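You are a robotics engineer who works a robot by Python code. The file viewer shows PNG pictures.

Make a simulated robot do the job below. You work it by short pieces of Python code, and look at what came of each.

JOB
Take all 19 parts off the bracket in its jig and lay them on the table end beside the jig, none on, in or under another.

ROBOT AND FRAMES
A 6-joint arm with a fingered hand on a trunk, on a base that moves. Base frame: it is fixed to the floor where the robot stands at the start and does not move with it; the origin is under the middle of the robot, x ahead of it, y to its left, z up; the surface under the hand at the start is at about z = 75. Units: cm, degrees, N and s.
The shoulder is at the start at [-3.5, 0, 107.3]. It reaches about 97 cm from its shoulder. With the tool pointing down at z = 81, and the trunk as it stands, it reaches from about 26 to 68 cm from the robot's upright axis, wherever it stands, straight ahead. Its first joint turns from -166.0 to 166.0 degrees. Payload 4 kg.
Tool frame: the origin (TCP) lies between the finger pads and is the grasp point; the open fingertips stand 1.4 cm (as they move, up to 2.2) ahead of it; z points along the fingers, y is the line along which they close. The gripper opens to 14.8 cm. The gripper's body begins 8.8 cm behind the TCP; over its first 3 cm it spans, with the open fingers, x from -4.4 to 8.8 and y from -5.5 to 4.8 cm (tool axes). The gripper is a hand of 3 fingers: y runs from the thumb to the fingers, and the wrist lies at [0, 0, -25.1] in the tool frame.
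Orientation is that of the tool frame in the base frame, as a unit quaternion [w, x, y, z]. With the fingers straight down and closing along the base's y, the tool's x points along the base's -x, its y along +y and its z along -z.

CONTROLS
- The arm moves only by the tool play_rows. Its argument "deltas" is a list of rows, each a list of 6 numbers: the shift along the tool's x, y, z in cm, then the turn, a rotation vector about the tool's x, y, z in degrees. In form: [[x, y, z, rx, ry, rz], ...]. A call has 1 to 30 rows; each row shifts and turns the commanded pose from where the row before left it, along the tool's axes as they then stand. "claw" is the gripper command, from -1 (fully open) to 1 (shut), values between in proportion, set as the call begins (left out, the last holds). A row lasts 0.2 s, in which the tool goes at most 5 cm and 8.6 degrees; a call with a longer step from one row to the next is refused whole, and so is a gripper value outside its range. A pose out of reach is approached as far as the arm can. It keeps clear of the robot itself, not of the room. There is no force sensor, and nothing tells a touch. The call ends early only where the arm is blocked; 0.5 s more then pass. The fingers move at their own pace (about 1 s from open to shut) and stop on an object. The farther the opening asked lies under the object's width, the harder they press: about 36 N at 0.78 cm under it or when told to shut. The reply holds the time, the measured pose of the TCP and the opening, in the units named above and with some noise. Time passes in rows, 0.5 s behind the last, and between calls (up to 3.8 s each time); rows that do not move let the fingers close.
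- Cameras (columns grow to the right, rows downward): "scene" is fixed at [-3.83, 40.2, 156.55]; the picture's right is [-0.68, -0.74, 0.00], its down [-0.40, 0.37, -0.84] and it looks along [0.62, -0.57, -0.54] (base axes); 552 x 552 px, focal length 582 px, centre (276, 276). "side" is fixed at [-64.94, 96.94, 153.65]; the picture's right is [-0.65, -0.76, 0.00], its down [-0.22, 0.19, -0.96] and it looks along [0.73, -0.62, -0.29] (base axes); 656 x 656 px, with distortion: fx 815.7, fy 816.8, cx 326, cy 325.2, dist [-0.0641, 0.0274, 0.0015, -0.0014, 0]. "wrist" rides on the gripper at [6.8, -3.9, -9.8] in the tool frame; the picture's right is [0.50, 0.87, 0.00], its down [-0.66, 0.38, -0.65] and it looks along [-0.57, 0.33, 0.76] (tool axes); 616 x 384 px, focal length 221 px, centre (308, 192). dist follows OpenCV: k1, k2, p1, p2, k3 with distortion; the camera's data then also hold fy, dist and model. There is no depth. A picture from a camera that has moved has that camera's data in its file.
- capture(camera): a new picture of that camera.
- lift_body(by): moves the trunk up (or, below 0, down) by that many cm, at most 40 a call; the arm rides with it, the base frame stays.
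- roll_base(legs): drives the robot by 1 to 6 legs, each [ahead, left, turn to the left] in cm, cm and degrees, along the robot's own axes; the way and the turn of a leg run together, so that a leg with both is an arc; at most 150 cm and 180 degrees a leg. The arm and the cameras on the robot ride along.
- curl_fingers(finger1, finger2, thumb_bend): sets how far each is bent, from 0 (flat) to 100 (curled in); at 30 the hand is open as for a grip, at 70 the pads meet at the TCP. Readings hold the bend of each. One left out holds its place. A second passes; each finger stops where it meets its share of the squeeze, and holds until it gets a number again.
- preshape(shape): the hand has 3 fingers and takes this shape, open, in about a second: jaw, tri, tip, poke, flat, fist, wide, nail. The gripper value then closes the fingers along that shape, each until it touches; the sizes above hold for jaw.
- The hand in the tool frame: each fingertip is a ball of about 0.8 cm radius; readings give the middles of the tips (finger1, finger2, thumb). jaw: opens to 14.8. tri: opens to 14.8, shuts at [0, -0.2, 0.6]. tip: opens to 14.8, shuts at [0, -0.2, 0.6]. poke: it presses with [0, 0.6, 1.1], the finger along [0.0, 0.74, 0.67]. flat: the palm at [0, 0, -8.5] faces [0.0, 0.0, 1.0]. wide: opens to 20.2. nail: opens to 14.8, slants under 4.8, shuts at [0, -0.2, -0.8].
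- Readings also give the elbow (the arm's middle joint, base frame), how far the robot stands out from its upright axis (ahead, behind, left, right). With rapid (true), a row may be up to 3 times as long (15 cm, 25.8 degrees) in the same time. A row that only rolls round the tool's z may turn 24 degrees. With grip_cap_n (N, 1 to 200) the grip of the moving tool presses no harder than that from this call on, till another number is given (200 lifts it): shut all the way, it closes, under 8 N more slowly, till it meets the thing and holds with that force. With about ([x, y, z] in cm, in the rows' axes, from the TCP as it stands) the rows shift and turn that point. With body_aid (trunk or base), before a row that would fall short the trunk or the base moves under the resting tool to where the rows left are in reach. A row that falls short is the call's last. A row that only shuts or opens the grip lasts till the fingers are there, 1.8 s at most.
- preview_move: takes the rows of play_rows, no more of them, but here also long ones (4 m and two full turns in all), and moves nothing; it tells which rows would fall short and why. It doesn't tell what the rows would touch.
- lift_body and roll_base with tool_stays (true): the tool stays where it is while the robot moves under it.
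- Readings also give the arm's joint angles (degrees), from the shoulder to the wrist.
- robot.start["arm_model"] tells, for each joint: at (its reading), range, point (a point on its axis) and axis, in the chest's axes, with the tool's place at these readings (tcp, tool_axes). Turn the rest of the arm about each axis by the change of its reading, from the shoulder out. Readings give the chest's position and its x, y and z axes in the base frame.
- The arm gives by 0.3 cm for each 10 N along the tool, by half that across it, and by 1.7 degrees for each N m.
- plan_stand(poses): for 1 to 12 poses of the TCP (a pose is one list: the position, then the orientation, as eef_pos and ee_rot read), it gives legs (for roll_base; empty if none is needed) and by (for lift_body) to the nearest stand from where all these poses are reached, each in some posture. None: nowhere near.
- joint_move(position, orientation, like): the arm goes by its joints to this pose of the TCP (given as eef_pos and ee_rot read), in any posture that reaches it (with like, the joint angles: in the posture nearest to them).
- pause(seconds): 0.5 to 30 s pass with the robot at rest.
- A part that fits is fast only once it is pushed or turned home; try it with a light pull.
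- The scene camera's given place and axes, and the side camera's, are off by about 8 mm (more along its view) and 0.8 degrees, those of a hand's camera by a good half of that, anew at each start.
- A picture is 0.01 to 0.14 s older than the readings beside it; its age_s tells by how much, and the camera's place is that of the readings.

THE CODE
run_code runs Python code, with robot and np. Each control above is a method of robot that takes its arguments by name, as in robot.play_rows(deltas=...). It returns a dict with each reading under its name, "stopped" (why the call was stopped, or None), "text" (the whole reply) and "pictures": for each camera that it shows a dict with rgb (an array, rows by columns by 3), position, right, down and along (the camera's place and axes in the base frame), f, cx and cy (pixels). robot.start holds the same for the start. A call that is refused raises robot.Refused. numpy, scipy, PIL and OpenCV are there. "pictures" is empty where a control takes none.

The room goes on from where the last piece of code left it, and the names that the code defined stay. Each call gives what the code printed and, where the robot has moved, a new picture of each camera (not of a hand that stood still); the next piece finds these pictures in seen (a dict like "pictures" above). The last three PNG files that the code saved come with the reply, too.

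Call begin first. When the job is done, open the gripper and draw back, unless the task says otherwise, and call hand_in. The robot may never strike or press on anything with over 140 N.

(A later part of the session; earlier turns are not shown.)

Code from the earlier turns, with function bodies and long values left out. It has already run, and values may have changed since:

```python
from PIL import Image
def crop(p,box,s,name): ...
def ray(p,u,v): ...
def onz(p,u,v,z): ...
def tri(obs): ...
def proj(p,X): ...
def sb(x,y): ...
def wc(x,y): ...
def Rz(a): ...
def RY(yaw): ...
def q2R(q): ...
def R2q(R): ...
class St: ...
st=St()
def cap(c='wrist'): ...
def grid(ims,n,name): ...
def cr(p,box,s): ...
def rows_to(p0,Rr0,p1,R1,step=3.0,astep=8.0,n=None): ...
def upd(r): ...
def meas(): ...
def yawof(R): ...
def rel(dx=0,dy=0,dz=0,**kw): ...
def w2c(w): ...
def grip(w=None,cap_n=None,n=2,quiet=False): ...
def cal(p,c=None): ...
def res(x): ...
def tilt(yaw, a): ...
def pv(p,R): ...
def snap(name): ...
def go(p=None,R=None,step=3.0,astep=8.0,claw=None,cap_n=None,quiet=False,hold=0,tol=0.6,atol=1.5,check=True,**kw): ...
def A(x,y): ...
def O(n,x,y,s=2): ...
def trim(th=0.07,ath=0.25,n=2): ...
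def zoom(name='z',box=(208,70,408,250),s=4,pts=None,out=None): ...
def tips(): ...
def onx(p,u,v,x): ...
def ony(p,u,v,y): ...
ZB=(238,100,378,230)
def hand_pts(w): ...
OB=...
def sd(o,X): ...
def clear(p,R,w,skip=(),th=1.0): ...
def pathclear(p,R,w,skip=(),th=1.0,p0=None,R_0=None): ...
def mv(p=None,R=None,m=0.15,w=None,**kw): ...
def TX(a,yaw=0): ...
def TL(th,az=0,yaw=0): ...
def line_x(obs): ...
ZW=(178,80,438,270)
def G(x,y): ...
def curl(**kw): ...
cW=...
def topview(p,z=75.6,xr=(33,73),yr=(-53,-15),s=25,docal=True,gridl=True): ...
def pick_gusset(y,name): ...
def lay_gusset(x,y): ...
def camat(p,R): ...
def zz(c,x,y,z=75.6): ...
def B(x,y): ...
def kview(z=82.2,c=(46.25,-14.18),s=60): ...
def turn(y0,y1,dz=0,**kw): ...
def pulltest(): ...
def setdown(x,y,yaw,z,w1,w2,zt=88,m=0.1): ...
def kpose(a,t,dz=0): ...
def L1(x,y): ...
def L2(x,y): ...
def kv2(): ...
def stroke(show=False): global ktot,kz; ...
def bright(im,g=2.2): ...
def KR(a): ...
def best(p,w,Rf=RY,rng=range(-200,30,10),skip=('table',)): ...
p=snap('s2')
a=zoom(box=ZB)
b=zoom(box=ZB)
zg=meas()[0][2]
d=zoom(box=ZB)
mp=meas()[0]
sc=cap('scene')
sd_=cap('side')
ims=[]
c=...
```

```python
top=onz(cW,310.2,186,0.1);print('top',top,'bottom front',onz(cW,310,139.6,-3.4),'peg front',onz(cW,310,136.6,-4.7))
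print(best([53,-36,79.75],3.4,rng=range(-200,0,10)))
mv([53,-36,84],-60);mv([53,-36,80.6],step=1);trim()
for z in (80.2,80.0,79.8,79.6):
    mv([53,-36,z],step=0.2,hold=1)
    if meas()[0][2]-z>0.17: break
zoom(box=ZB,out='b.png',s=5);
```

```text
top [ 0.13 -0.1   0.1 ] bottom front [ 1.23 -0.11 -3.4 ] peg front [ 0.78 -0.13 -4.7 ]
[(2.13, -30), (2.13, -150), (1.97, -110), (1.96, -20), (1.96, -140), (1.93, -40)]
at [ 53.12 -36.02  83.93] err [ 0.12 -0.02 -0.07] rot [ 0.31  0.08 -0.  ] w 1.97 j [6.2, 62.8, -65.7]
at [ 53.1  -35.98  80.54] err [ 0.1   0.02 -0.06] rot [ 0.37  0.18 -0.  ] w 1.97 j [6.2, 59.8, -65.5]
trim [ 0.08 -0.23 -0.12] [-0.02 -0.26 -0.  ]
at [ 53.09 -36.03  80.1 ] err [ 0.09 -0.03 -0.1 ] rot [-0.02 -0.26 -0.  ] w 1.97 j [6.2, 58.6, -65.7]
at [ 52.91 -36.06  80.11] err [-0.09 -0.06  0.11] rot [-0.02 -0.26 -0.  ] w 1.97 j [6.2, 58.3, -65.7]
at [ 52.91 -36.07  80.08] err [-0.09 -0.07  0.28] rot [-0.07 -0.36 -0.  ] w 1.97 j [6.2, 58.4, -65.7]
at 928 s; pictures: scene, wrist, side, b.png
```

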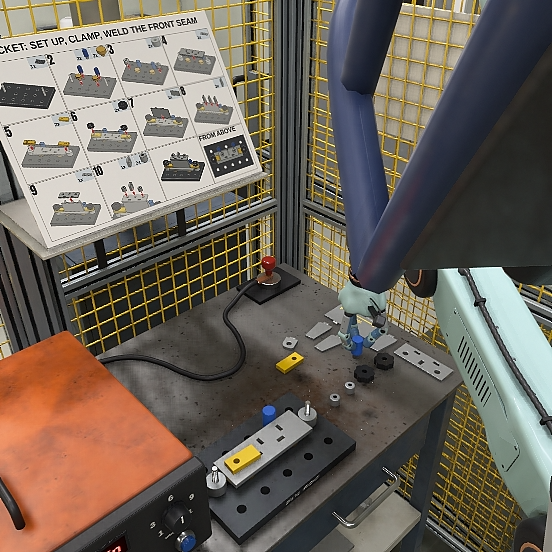

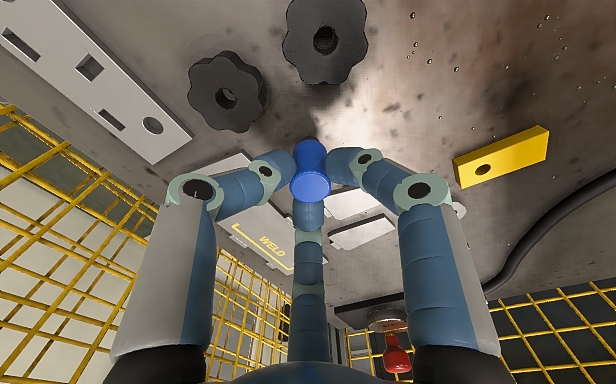

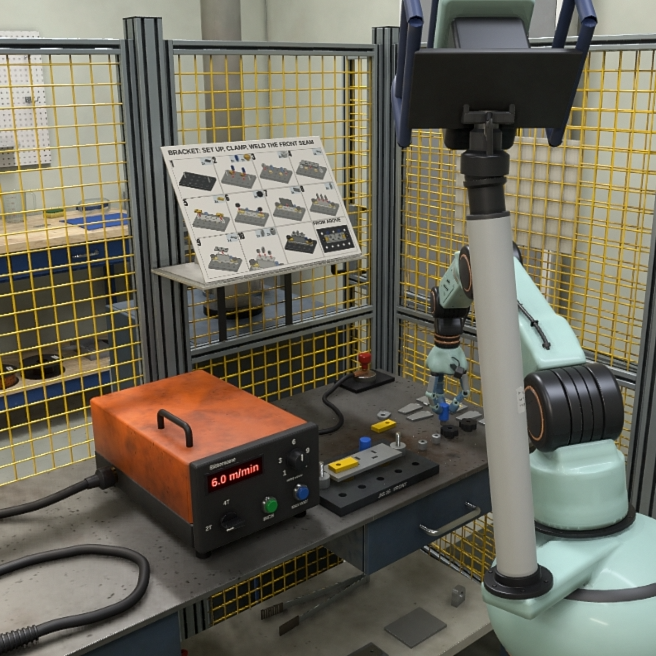

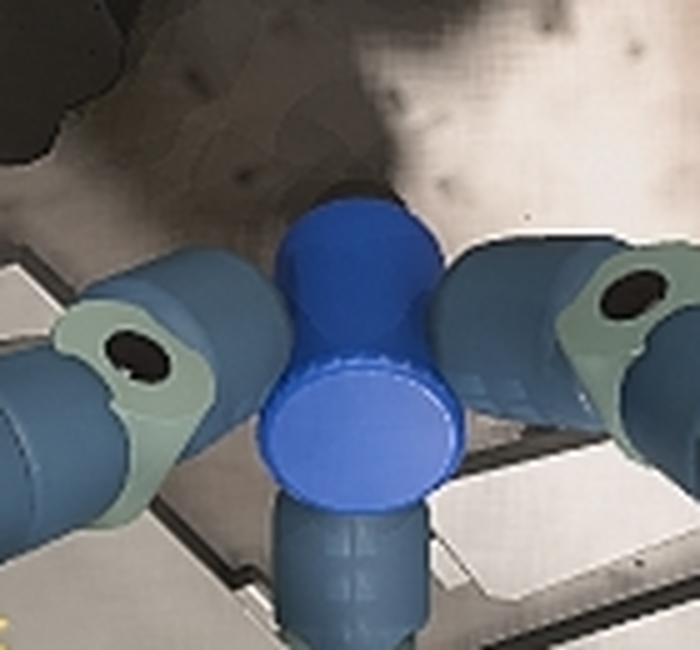

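```python
go([53,-36,80.08],step=0.2)
grip(2.5,n=3);a=zoom(box=ZB);grip(3.8,n=3);b=zoom(box=ZB)
rel(dz=3,step=0.7);c=zoom(box=ZB);mv([53,-33,87])
OB['pin1P']=('c',[53,-36],1.25,75,80.25)
grid([a,b,c],3,'a.png')
```

```text
at [ 52.91 -36.07  80.12] err [-0.09 -0.07  0.04] rot [-0.02 -0.26 -0.  ] w 1.97 j [6.2, 58.4, -65.7]
grip 2.38 [[1.76, 1.12, 0.56], [-1.72, 0.99, 0.52], [0.02, -2.0, 0.64]] [52.91, -36.07, 80.11]
grip 3.85 [[2.36, 1.25, 0.62], [-2.44, 1.44, 0.52], [0.02, -2.69, 0.53]] [52.91, -36.07, 80.11]
at [ 52.89 -36.1   83.  ] err [-0.11 -0.1  -0.08] rot [-0.07 -0.36 -0.  ] w 3.85 j [6.1, 60.8, -65.6]
at [ 53.05 -32.91  86.99] err [ 0.05  0.09 -0.01] rot [-0.23 -0.4  -0.1 ] w 3.85 j [5.7, 61.2, -63.4]
at 933 s; pictures: scene, wrist, side, a.png
```

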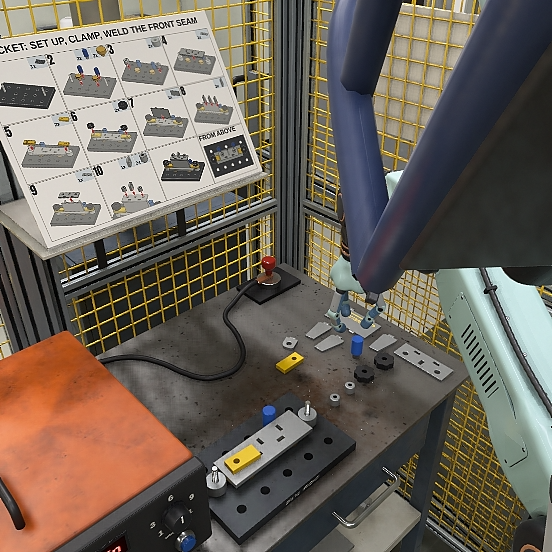

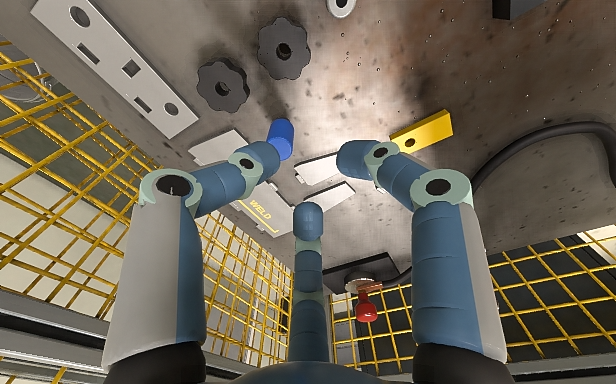

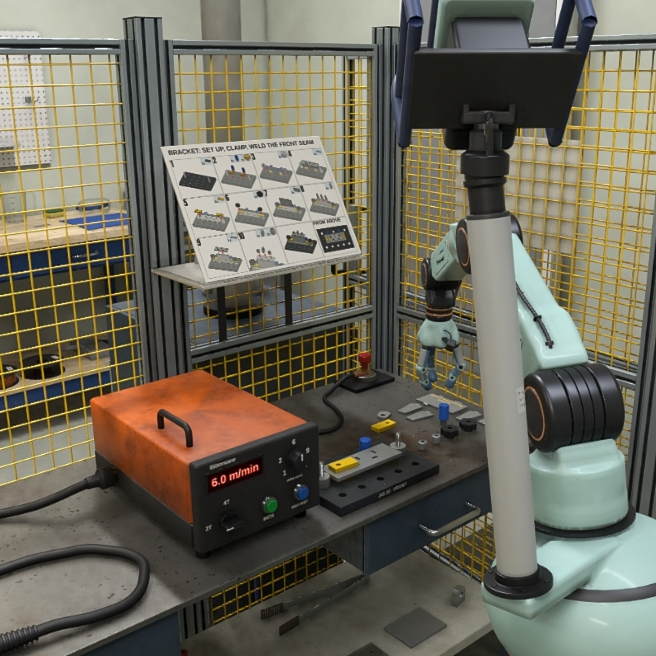

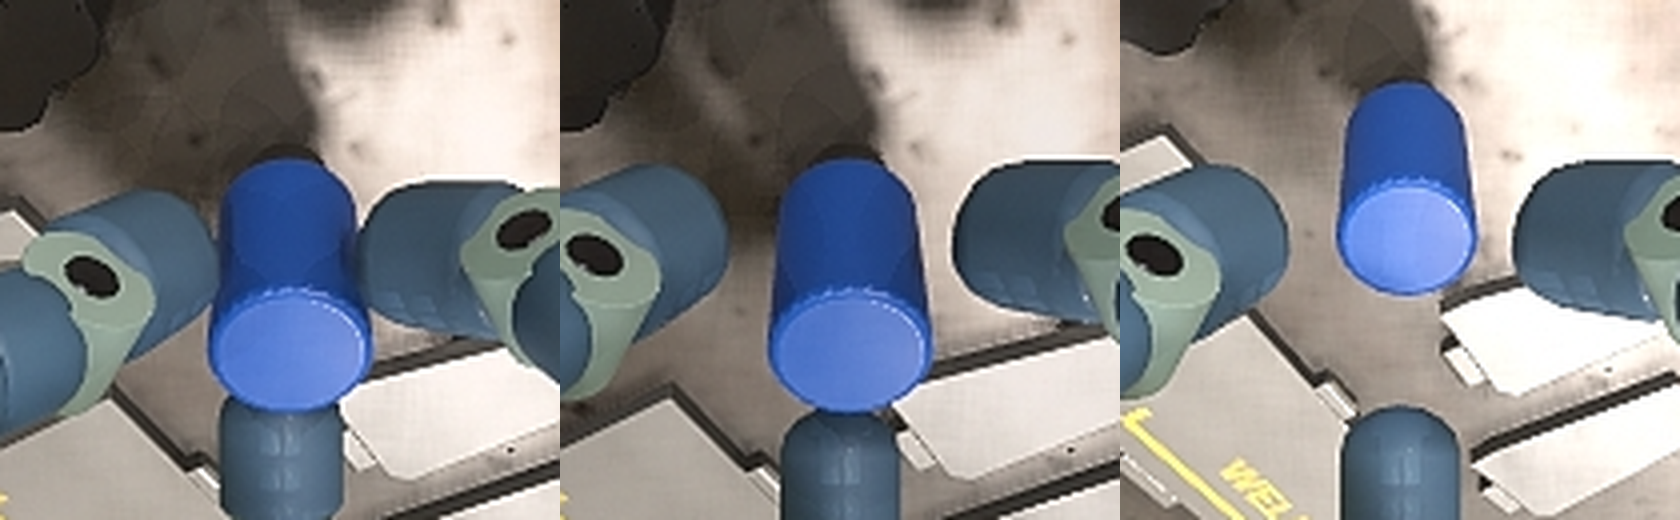

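```python
mv([48,-12,87],-20);grip(4.4,n=4);mv([46.16,0.05,85],-4);mv([46.16,0.05,83]);trim()
p=snap('s2');a=topview(p,z=79.97,xr=(42,51),yr=(-4,6),s=60)
Image.fromarray(a).save('a.png')
```

```text
at [ 48.01 -12.03  87.03] err [ 0.01 -0.03  0.03] rot [-0.32  0.17  0.42] w 3.9 j [2.6, 43.9, -85.4]
grip 4.38 [[2.58, 1.55, 0.61], [-2.55, 1.44, 0.61], [-0.04, -3.04, 0.59]] [48.04, -12.06, 87.05]
at [46.17  0.09 84.81] err [ 0.01  0.04 -0.19] rot [-0.23 -0.11 -0.13] w 4.38 j [-0.4, 37.5, -85.5]
at [46.01  0.03 82.84] err [-0.15 -0.02 -0.16] rot [-0.11  0.   -0.13] w 4.38 j [-0.1, 35.2, -85.7]
trim [-0.01  0.01  0.05] [-0.11  0.   -0.13]
at 939 s; pictures: scene, wrist, side, a.png
```

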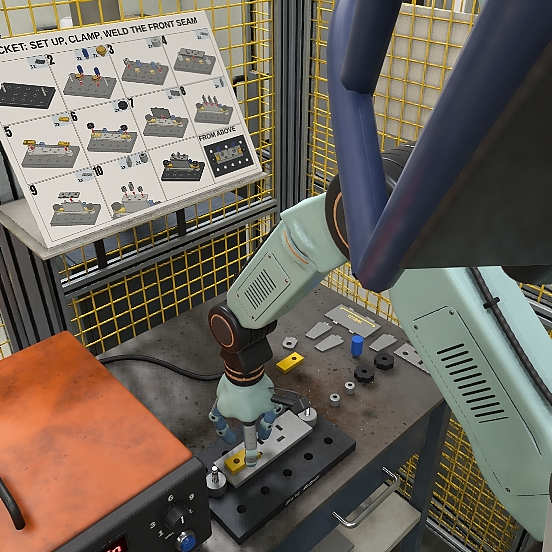

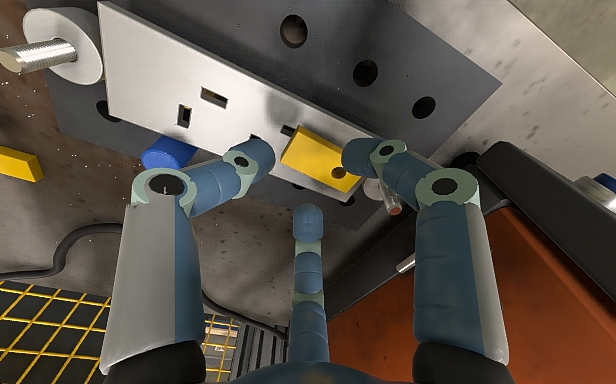

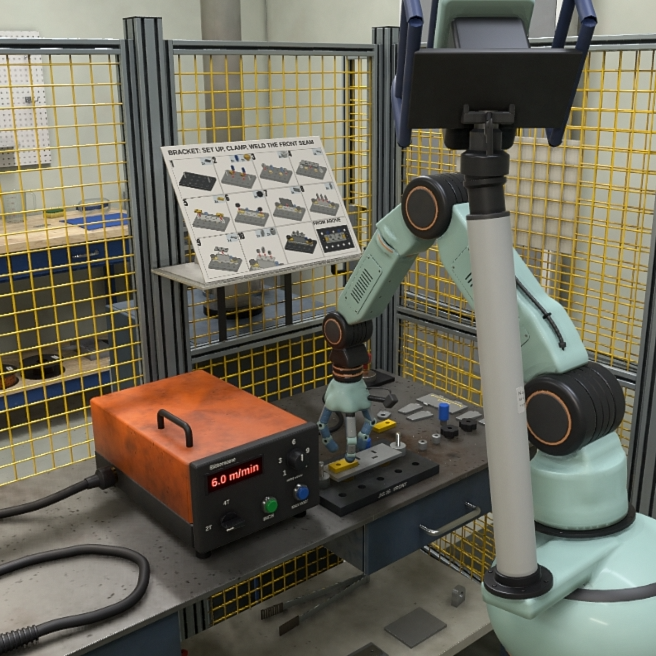

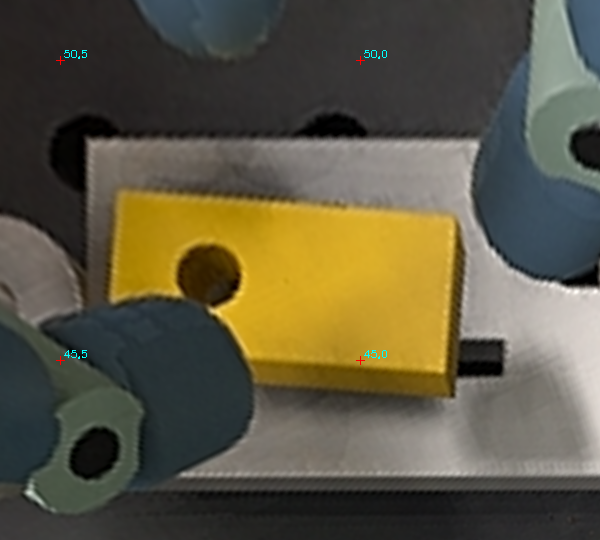

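```python
st.skip=('strapL',)
mv([46.16,0.05,81.0],step=1,m=-0.2);trim()
a=zoom(box=ZW,s=2.5)
mv([46.16,0.05,80.35],step=0.25,hold=1,m=-0.2)
b=zoom(box=ZW,s=2.5)
grip(None,cap_n=8,n=6)
c=zoom(box=ZW,s=2.5)
grid([a,b,c],2,'a.png')
```

```text
near {'base': (0.63, 'f1')}
at [46.25  0.15 80.91] err [ 0.09  0.1  -0.09] rot [-0.11  0.   -0.13] w 4.38 j [-0.1, 33.3, -85.8]
trim [ 0.   -0.03  0.06] [-0.12 -0.11 -0.01]
  near {'base': (-0.02, 'f1')}
at [46.11  0.06 80.52] err [-0.05  0.01  0.17] rot [-0.12 -0.11 -0.01] w 4.39 j [-0.1, 32.7, -85.7]
grip 2.79 [[1.91, 1.01, 0.4], [-1.84, 0.89, 0.45], [0.02, -1.76, 0.55]] [46.12, 0.0, 80.31]
at 944 s; pictures: scene, wrist, side, a.png
```

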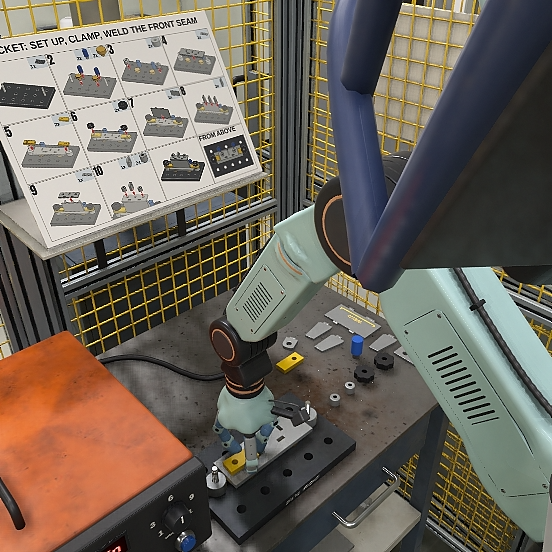

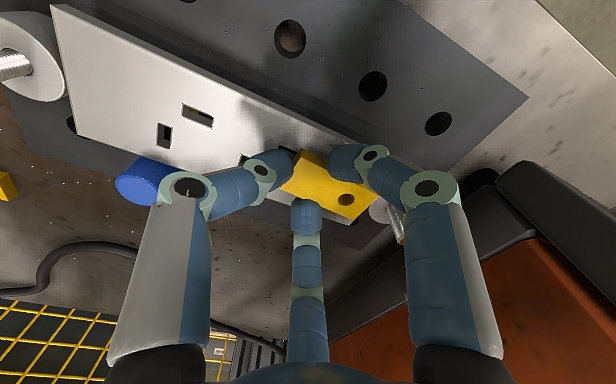

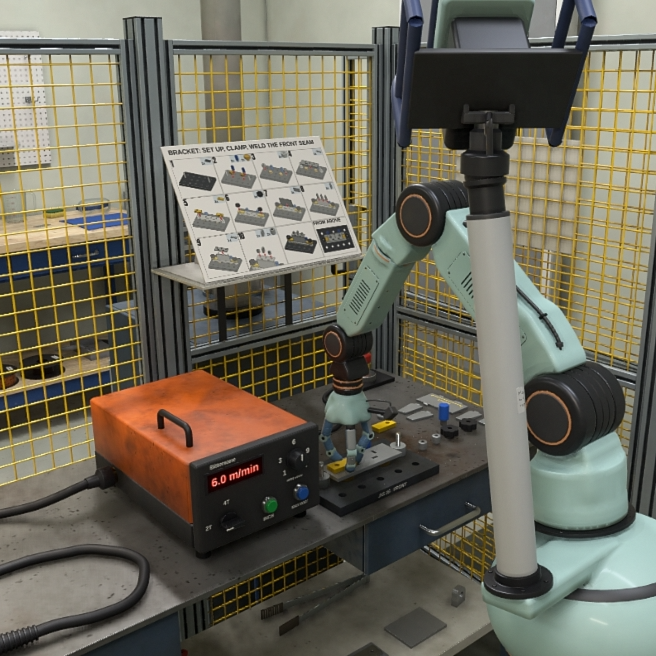

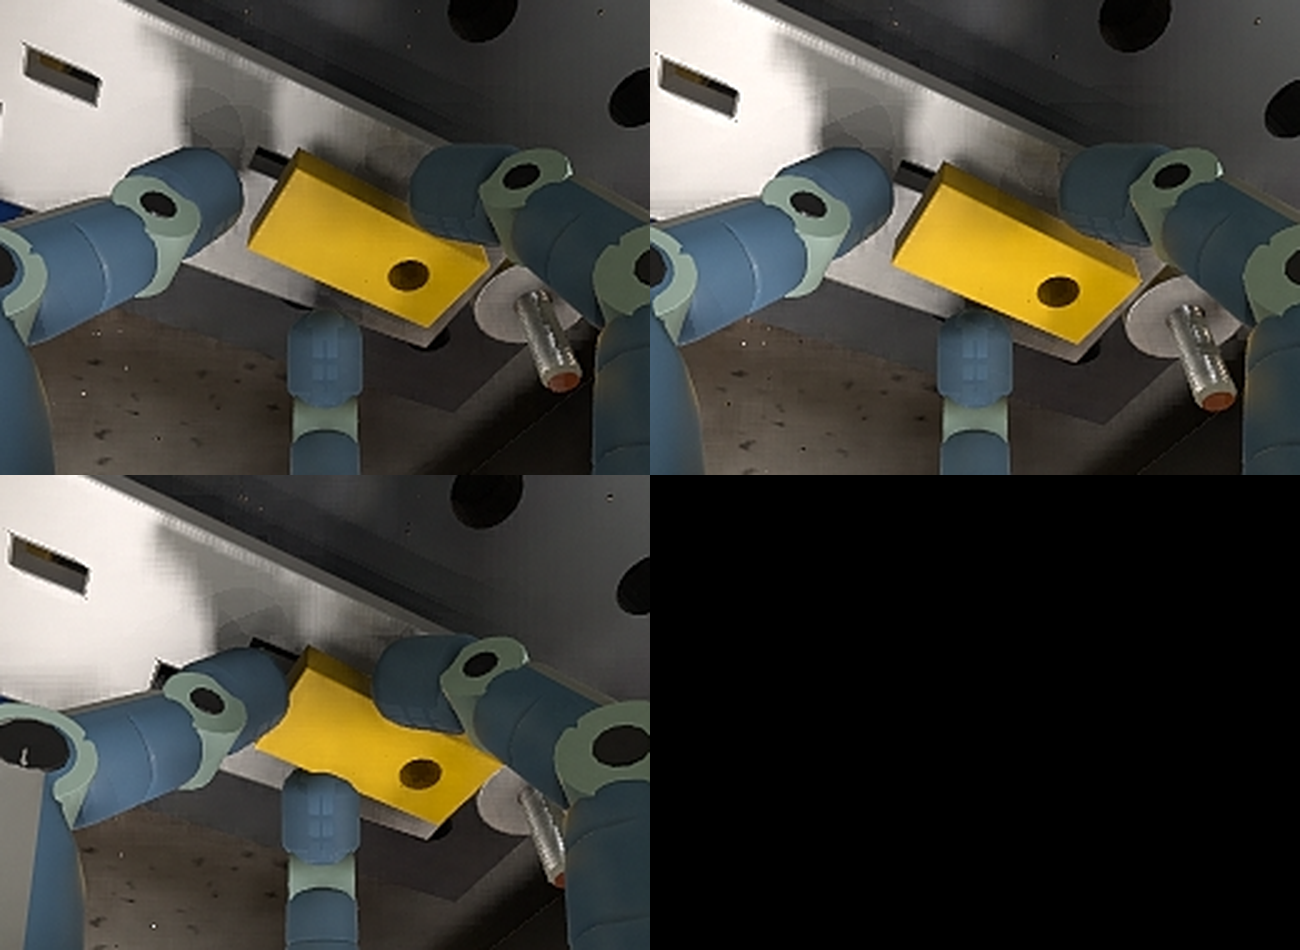

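```python
mv([46.16,0.05,81.3],step=0.3,hold=1,m=-0.3);a=zoom(box=ZW,s=2.5);print(st.r['fingertips'])
mv([46.16,0.05,83.5],step=0.6,hold=2);b=zoom(box=ZW,s=2.5);print(st.r['fingertips'])
grid([a,b],2,'a.png')
```

```text
near {'base': (0.22, 'f1')}
at [46.25  0.02 81.33] err [ 0.09 -0.03  0.03] rot [-0.12 -0.11 -0.01] w 2.67 j [-0.2, 33.6, -85.6]
[[1.93, 1.13, 0.46], [-1.83, 0.99, 0.5], [0.02, -1.76, 0.55]]
at [46.11  0.09 83.62] err [-0.05  0.04  0.12] rot [-0.12 -0.11 -0.01] w 2.83 j [-0.2, 36.2, -85.7]
[[1.93, 1.13, 0.46], [-1.79, 1.03, 0.52], [0.0, -1.78, 0.41]]
at 947 s; pictures: scene, wrist, side, a.png
```

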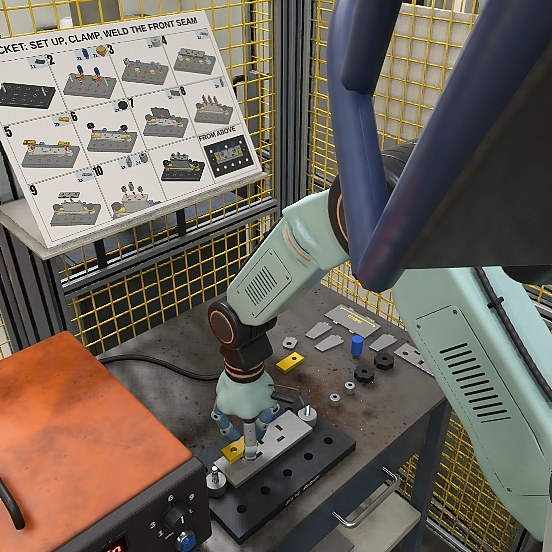

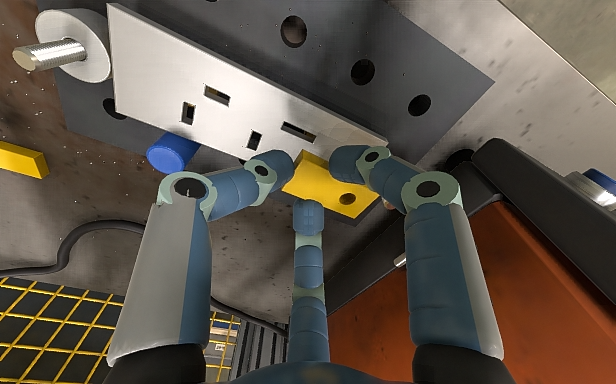

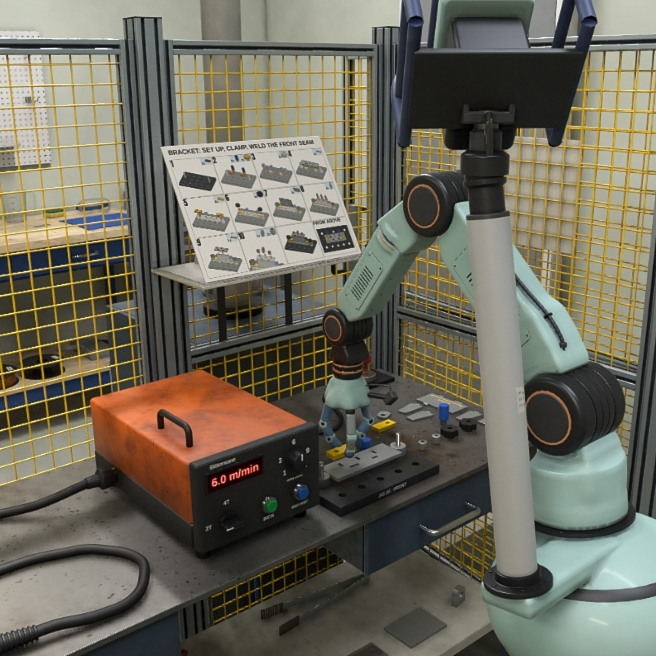

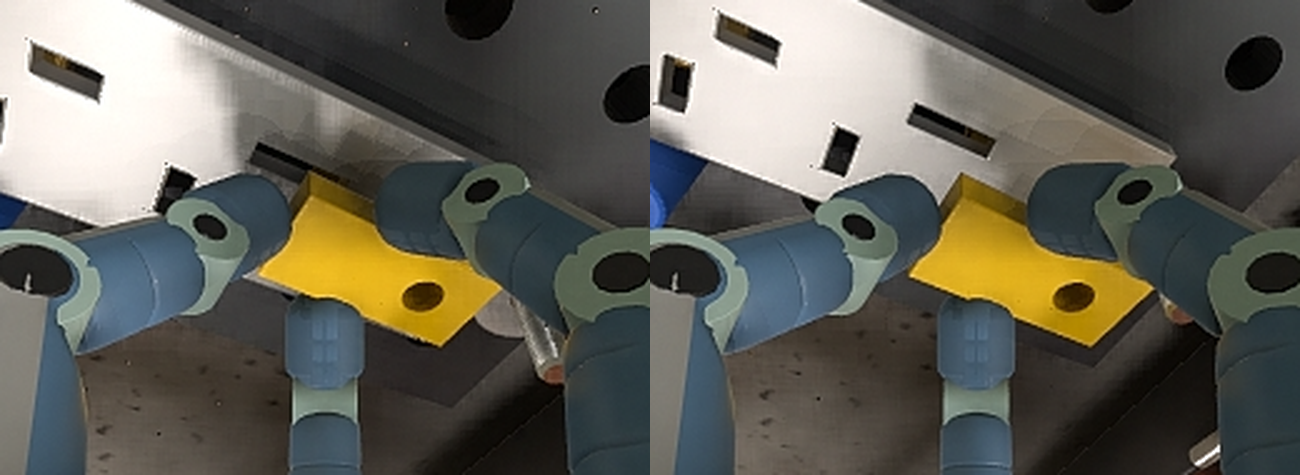

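```python
del OB['strapL']; st.skip=()
mv([46.16,0.05,86],step=1.0)
setdown(55.9,-25.2,0,76.42,3.4,4.2,zt=86,m=-0.15)
```

```text
at [46.14 -0.02 86.1 ] err [-0.02 -0.07  0.1 ] rot [-0.12 -0.23 -0.01] w 2.84 j [-0.2, 39.1, -85.7]
at [ 55.86 -25.09  86.11] err [-0.04  0.11  0.11] rot [-0.11 -0.23  0.  ] w 2.74 j [4.6, 58.9, -115.7]
at [ 55.95 -25.15  78.89] err [ 0.05  0.05 -0.03] rot [0. 0. 0.] w 2.74 j [4.7, 52.7, -115.6]
  near {'table': (0.55, 'f1')}
at [ 55.76 -25.28  76.99] err [-0.14 -0.08 -0.03] rot [-0.11 -0.11  0.  ] w 2.74 j [4.8, 51.2, -115.8]
trim [-0.02 -0.06 -0.04] [ 0.11  0.23 -0.11]
  near {'table': (-0.05, 'f1'), 'strap1P': (0.7, 'f2')}
at [ 55.81 -24.97  76.37] err [-0.09  0.23 -0.05] rot [ 0.23  0.23 -0.11] w 2.74 j [5.0, 51.5, -115.9]
grip 3.37 [[2.22, 1.3, 0.44], [-2.11, 1.22, 0.5], [0.03, -2.11, 0.5]] [55.8, -24.98, 76.37]
grip 3.8 [[2.01, 1.0, 0.4], [-1.97, 1.03, 0.41], [0.0, -2.29, 0.43]] [55.84, -25.22, 76.42]
  near {'table': (0.7, 'f1'), 'strap1P': (0.97, 'f2')}
at [ 55.98 -25.12  79.34] err [ 0.08  0.08 -0.08] rot [ 0.11  0.23 -0.11] w 4.11 j [4.9, 53.7, -115.8]
at [ 55.85 -25.26  86.03] err [-0.05 -0.06  0.03] rot [ 0.11  0.23 -0.11] w 4.07 j [4.6, 59.7, -115.6]
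at 959 s; pictures: scene, wrist, side, a.png
```

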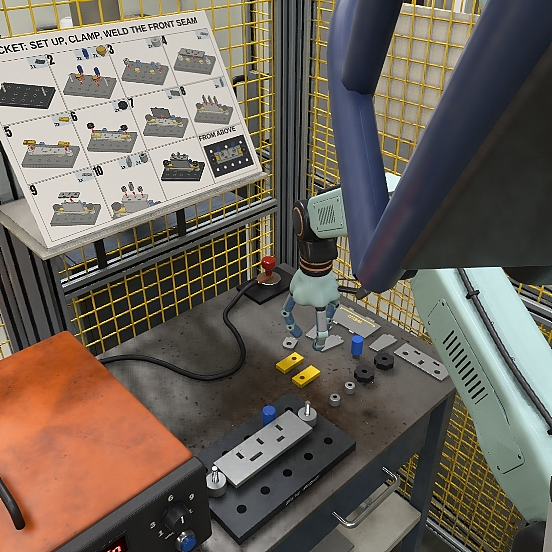

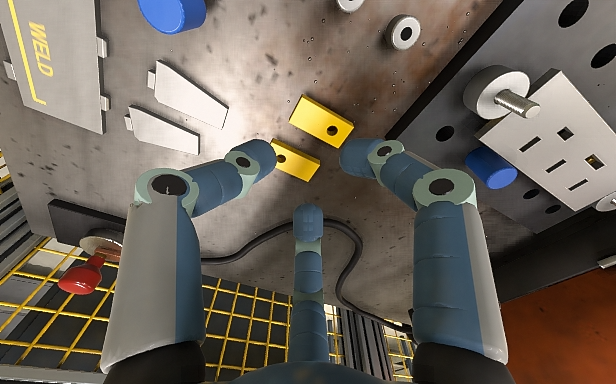

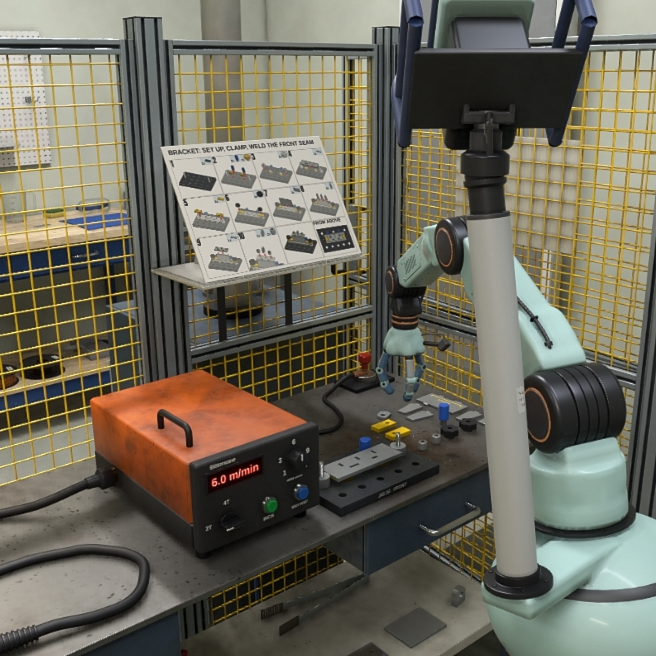

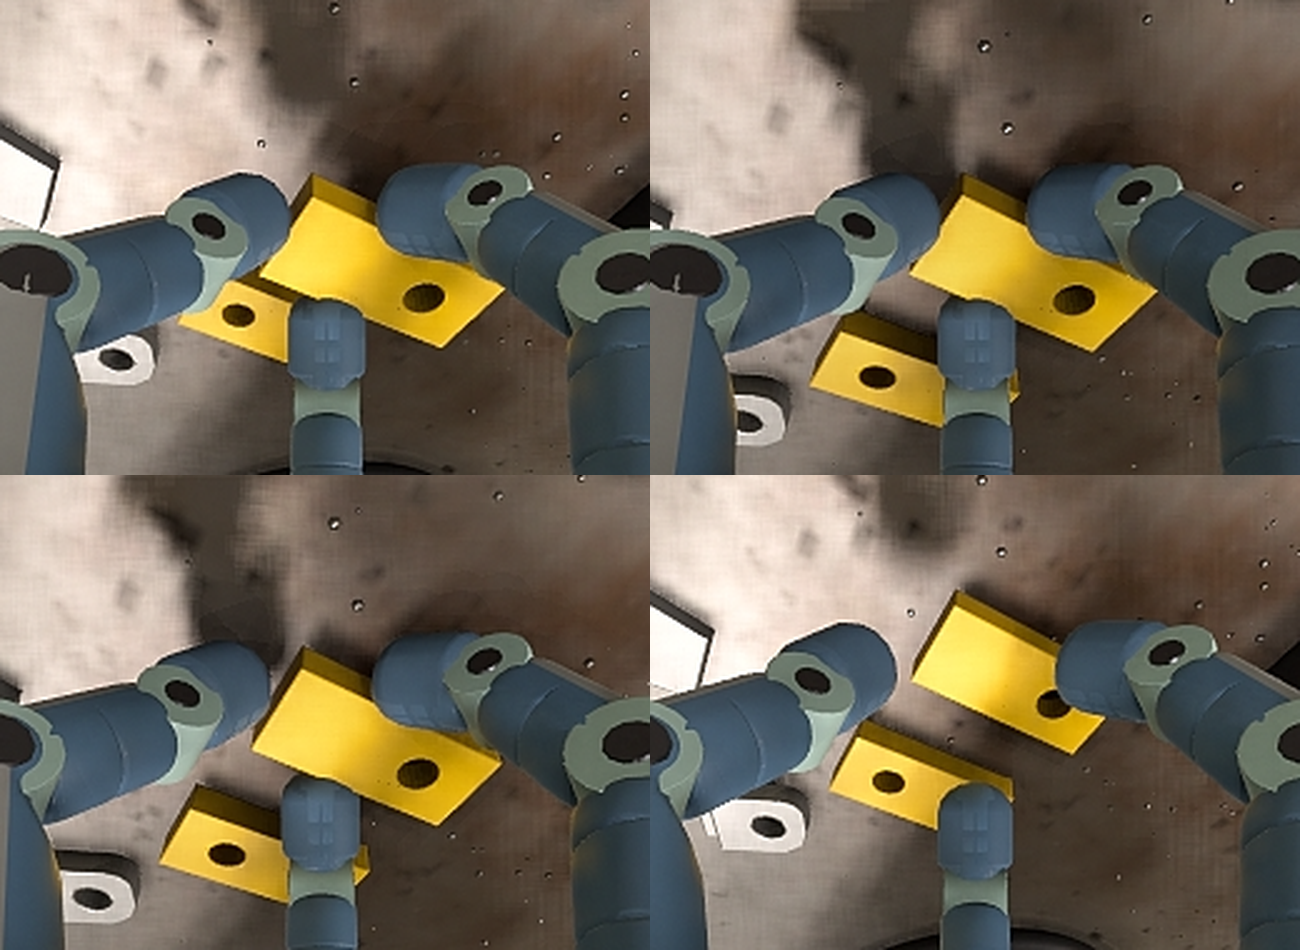

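```python
OB['strap2P']=('b',[54.5,-26.4,75],[57.4,-20.5,76.05])
print(best([50.6,-8.65,80.45],3.8,skip=('table','pinR')))
print(clear([50.6,-8.65,80.45],-30,3.8))
print(best([53,-31.3,80.1],3.8,skip=('table',)))
grip(3.8)
mv([50.6,-8.65,86],-30)
mv([50.6,-8.65,83]);trim()
ang=np.radians(np.arange(0,360,45))
pts=[[50.6+1.2*np.cos(a),-8.65+1.2*np.sin(a),80.5] for a in ang]+[[50.6,-8.65,80.5]]
zoom(box=ZW,s=4,pts=pts,out='a.png');
```

```text
[(0.08, 20), (0.08, 10), (0.08, 0), (0.08, -10), (0.08, -20), (0.08, -30)]
{'base': (0.08, 'f1'), 'pinR': (0.61, 'f1')}
[(1.63, -60), (1.63, -180), (1.44, -50), (1.44, -70), (1.44, -170), (1.44, -190)]
grip 3.68 [[2.33, 1.26, 0.62], [-2.32, 1.44, 0.54], [0.01, -2.72, 0.56]] [55.89, -25.07, 86.01]
at [50.55 -8.7  86.04] err [-0.05 -0.05  0.04] rot [ 0.03  0.11 -0.02] w 3.76 j [2.1, 45.0, -70.8]
at [50.55 -8.71 83.  ] err [-0.05 -0.06  0.  ] rot [ 0.14  0.08 -0.02] w 3.76 j [2.4, 42.0, -71.1]
trim [ 0.08 -0.05  0.  ] [ 0.14  0.08 -0.02]
at 963 s; pictures: scene, wrist, side, a.png
```

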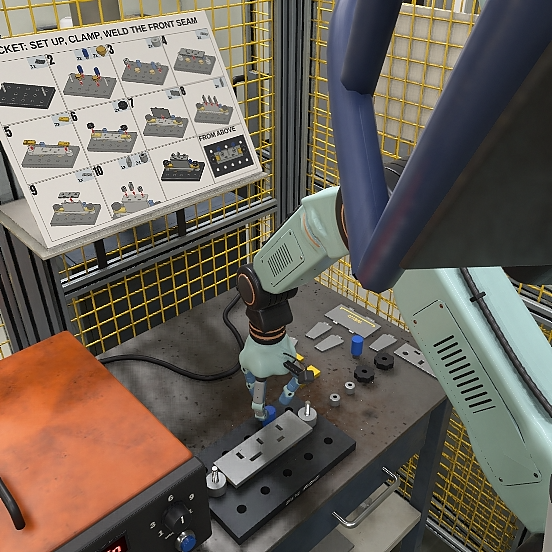

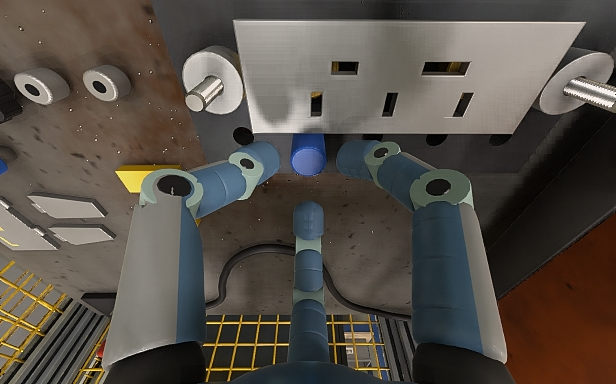

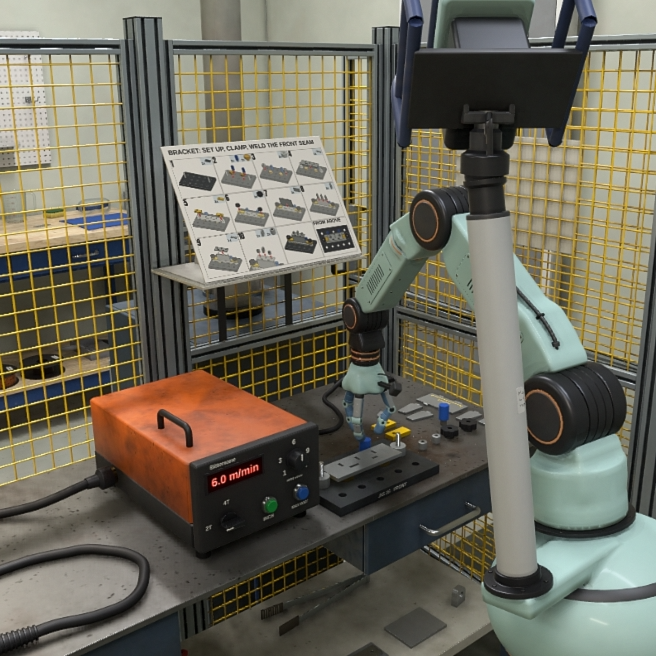

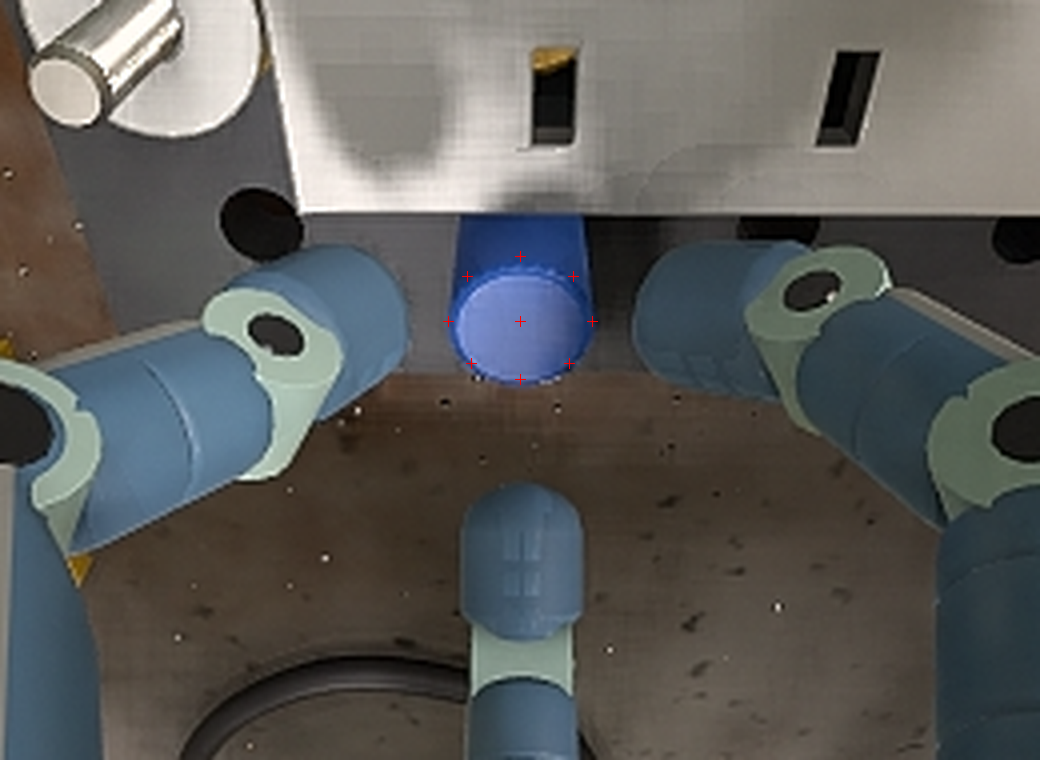

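```python
st.skip=('pinR',)
mv([50.66,-8.65,80.5],step=0.6,hold=1,m=0.0);a=zoom(box=ZW,s=2.5)
grip(None,cap_n=8,n=6);b=zoom(box=ZW,s=2.5)
mv([50.66,-8.65,81.5],step=0.3,hold=1,m=-0.1);c=zoom(box=ZW,s=2.5)
mv([50.66,-8.65,84],step=0.6,hold=1);d=zoom(box=ZW,s=2.5)
grid([a,b,c,d],2,'a.png')
```

```text
near {'base': (0.13, 'th')}
at [50.8  -8.59 80.46] err [ 0.14  0.06 -0.04] rot [ 0.    0.   -0.02] w 3.76 j [2.4, 39.7, -70.9]
grip 1.91 [[1.61, 0.97, 0.58], [-1.41, 0.8, 0.58], [0.03, -1.8, 0.61]] [50.76, -8.64, 80.42]
  near {'base': (0.45, 'f1')}
at [50.8  -8.57 81.55] err [0.14 0.08 0.05] rot [ 0.    0.   -0.02] w 1.87 j [2.4, 40.6, -71.0]
at [50.84 -8.6  83.9 ] err [ 0.18  0.05 -0.1 ] rot [ 0.    0.   -0.02] w 1.86 j [2.3, 43.2, -70.9]
at 969 s; pictures: scene, wrist, side, a.png
```

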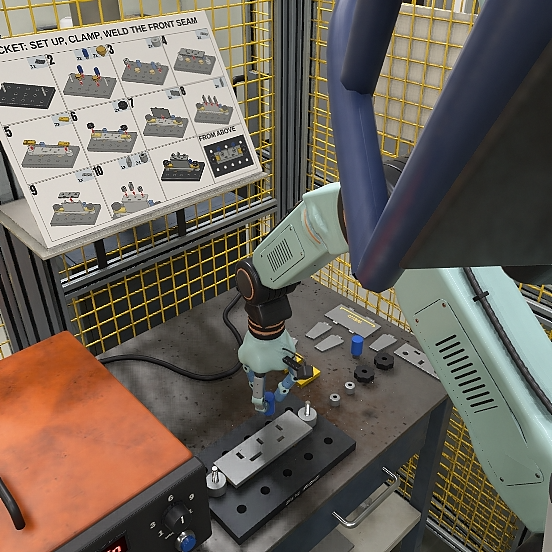

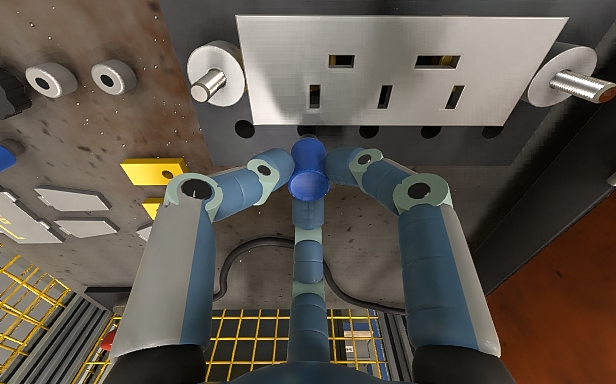

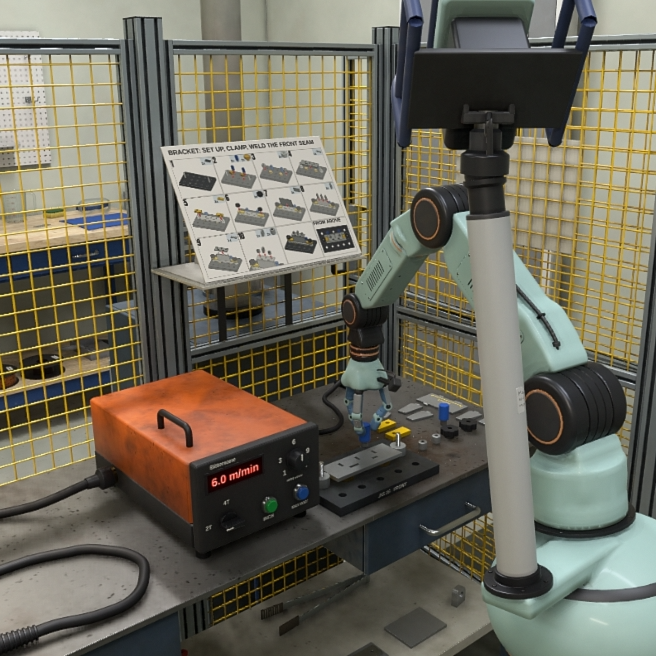

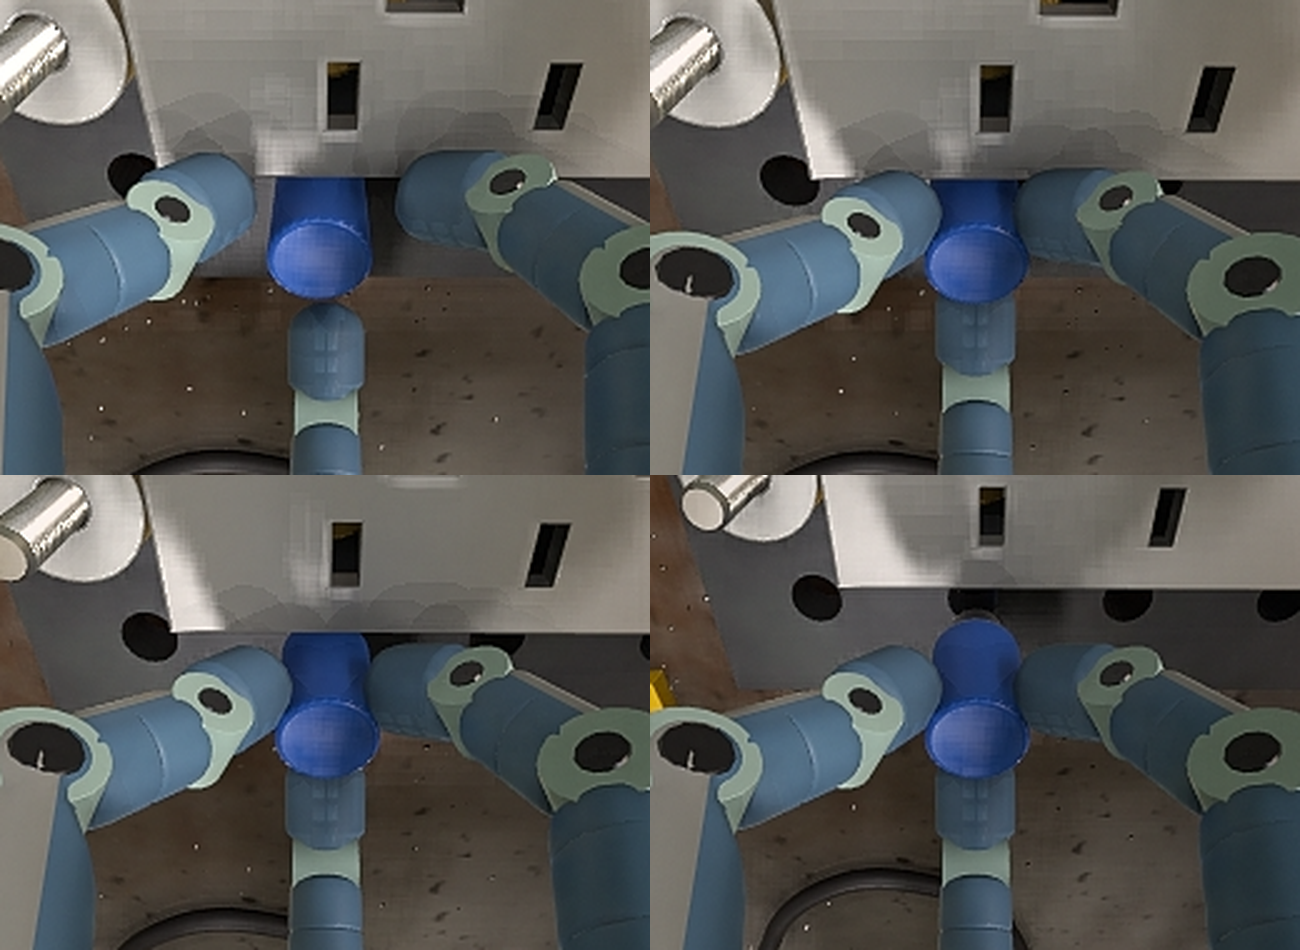

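```python
del OB['pinR']; st.skip=()
mv([50.66,-8.65,89],step=1.5)
mv([53,-31.2,89],-60,step=2.5)
mv([53,-31.2,82]);a=zoom(box=ZW,s=2.5)
mv([53,-31.2,80.8],step=0.6);trim()
mv([53,-31.2,80.3],step=0.2,hold=1);b=zoom(box=ZW,s=2.5)
mv([53,-31.2,80.12],step=0.1,hold=2);c=zoom(box=ZW,s=2.5)
print(st.r['fingertips'])
grid([a,b,c],2,'a.png')
```

```text
at [50.91 -8.64 89.13] err [0.25 0.01 0.13] rot [ 0.    0.   -0.02] w 1.86 j [2.1, 49.1, -70.7]
at [ 53.16 -31.1   88.8 ] err [ 0.16  0.1  -0.2 ] rot [-0.11 -0.2  -0.16] w 1.86 j [5.4, 62.1, -61.6]
at [ 53.04 -31.19  82.01] err [0.04 0.01 0.01] rot [-0.16 -0.04 -0.16] w 1.87 j [5.6, 55.6, -62.0]
at [ 53.13 -31.2   80.91] err [0.13 0.   0.11] rot [-0.16 -0.04 -0.  ] w 1.87 j [5.7, 54.6, -62.0]
trim [-0.08  0.01  0.11] [ 0.11  0.2  -0.16]
at [ 52.94 -31.19  80.19] err [-0.06  0.01 -0.11] rot [ 0.17  0.3  -0.  ] w 1.87 j [5.8, 54.7, -62.1]
at [ 52.94 -31.09  80.1 ] err [-0.06  0.11 -0.02] rot [ 0.31  0.08 -0.1 ] w 1.89 j [5.9, 54.5, -62.2]
[[1.63, 0.92, 0.44], [-1.41, 0.8, 0.58], [0.03, -1.8, 0.61]]
at 978 s; pictures: scene, wrist, side, a.png
```

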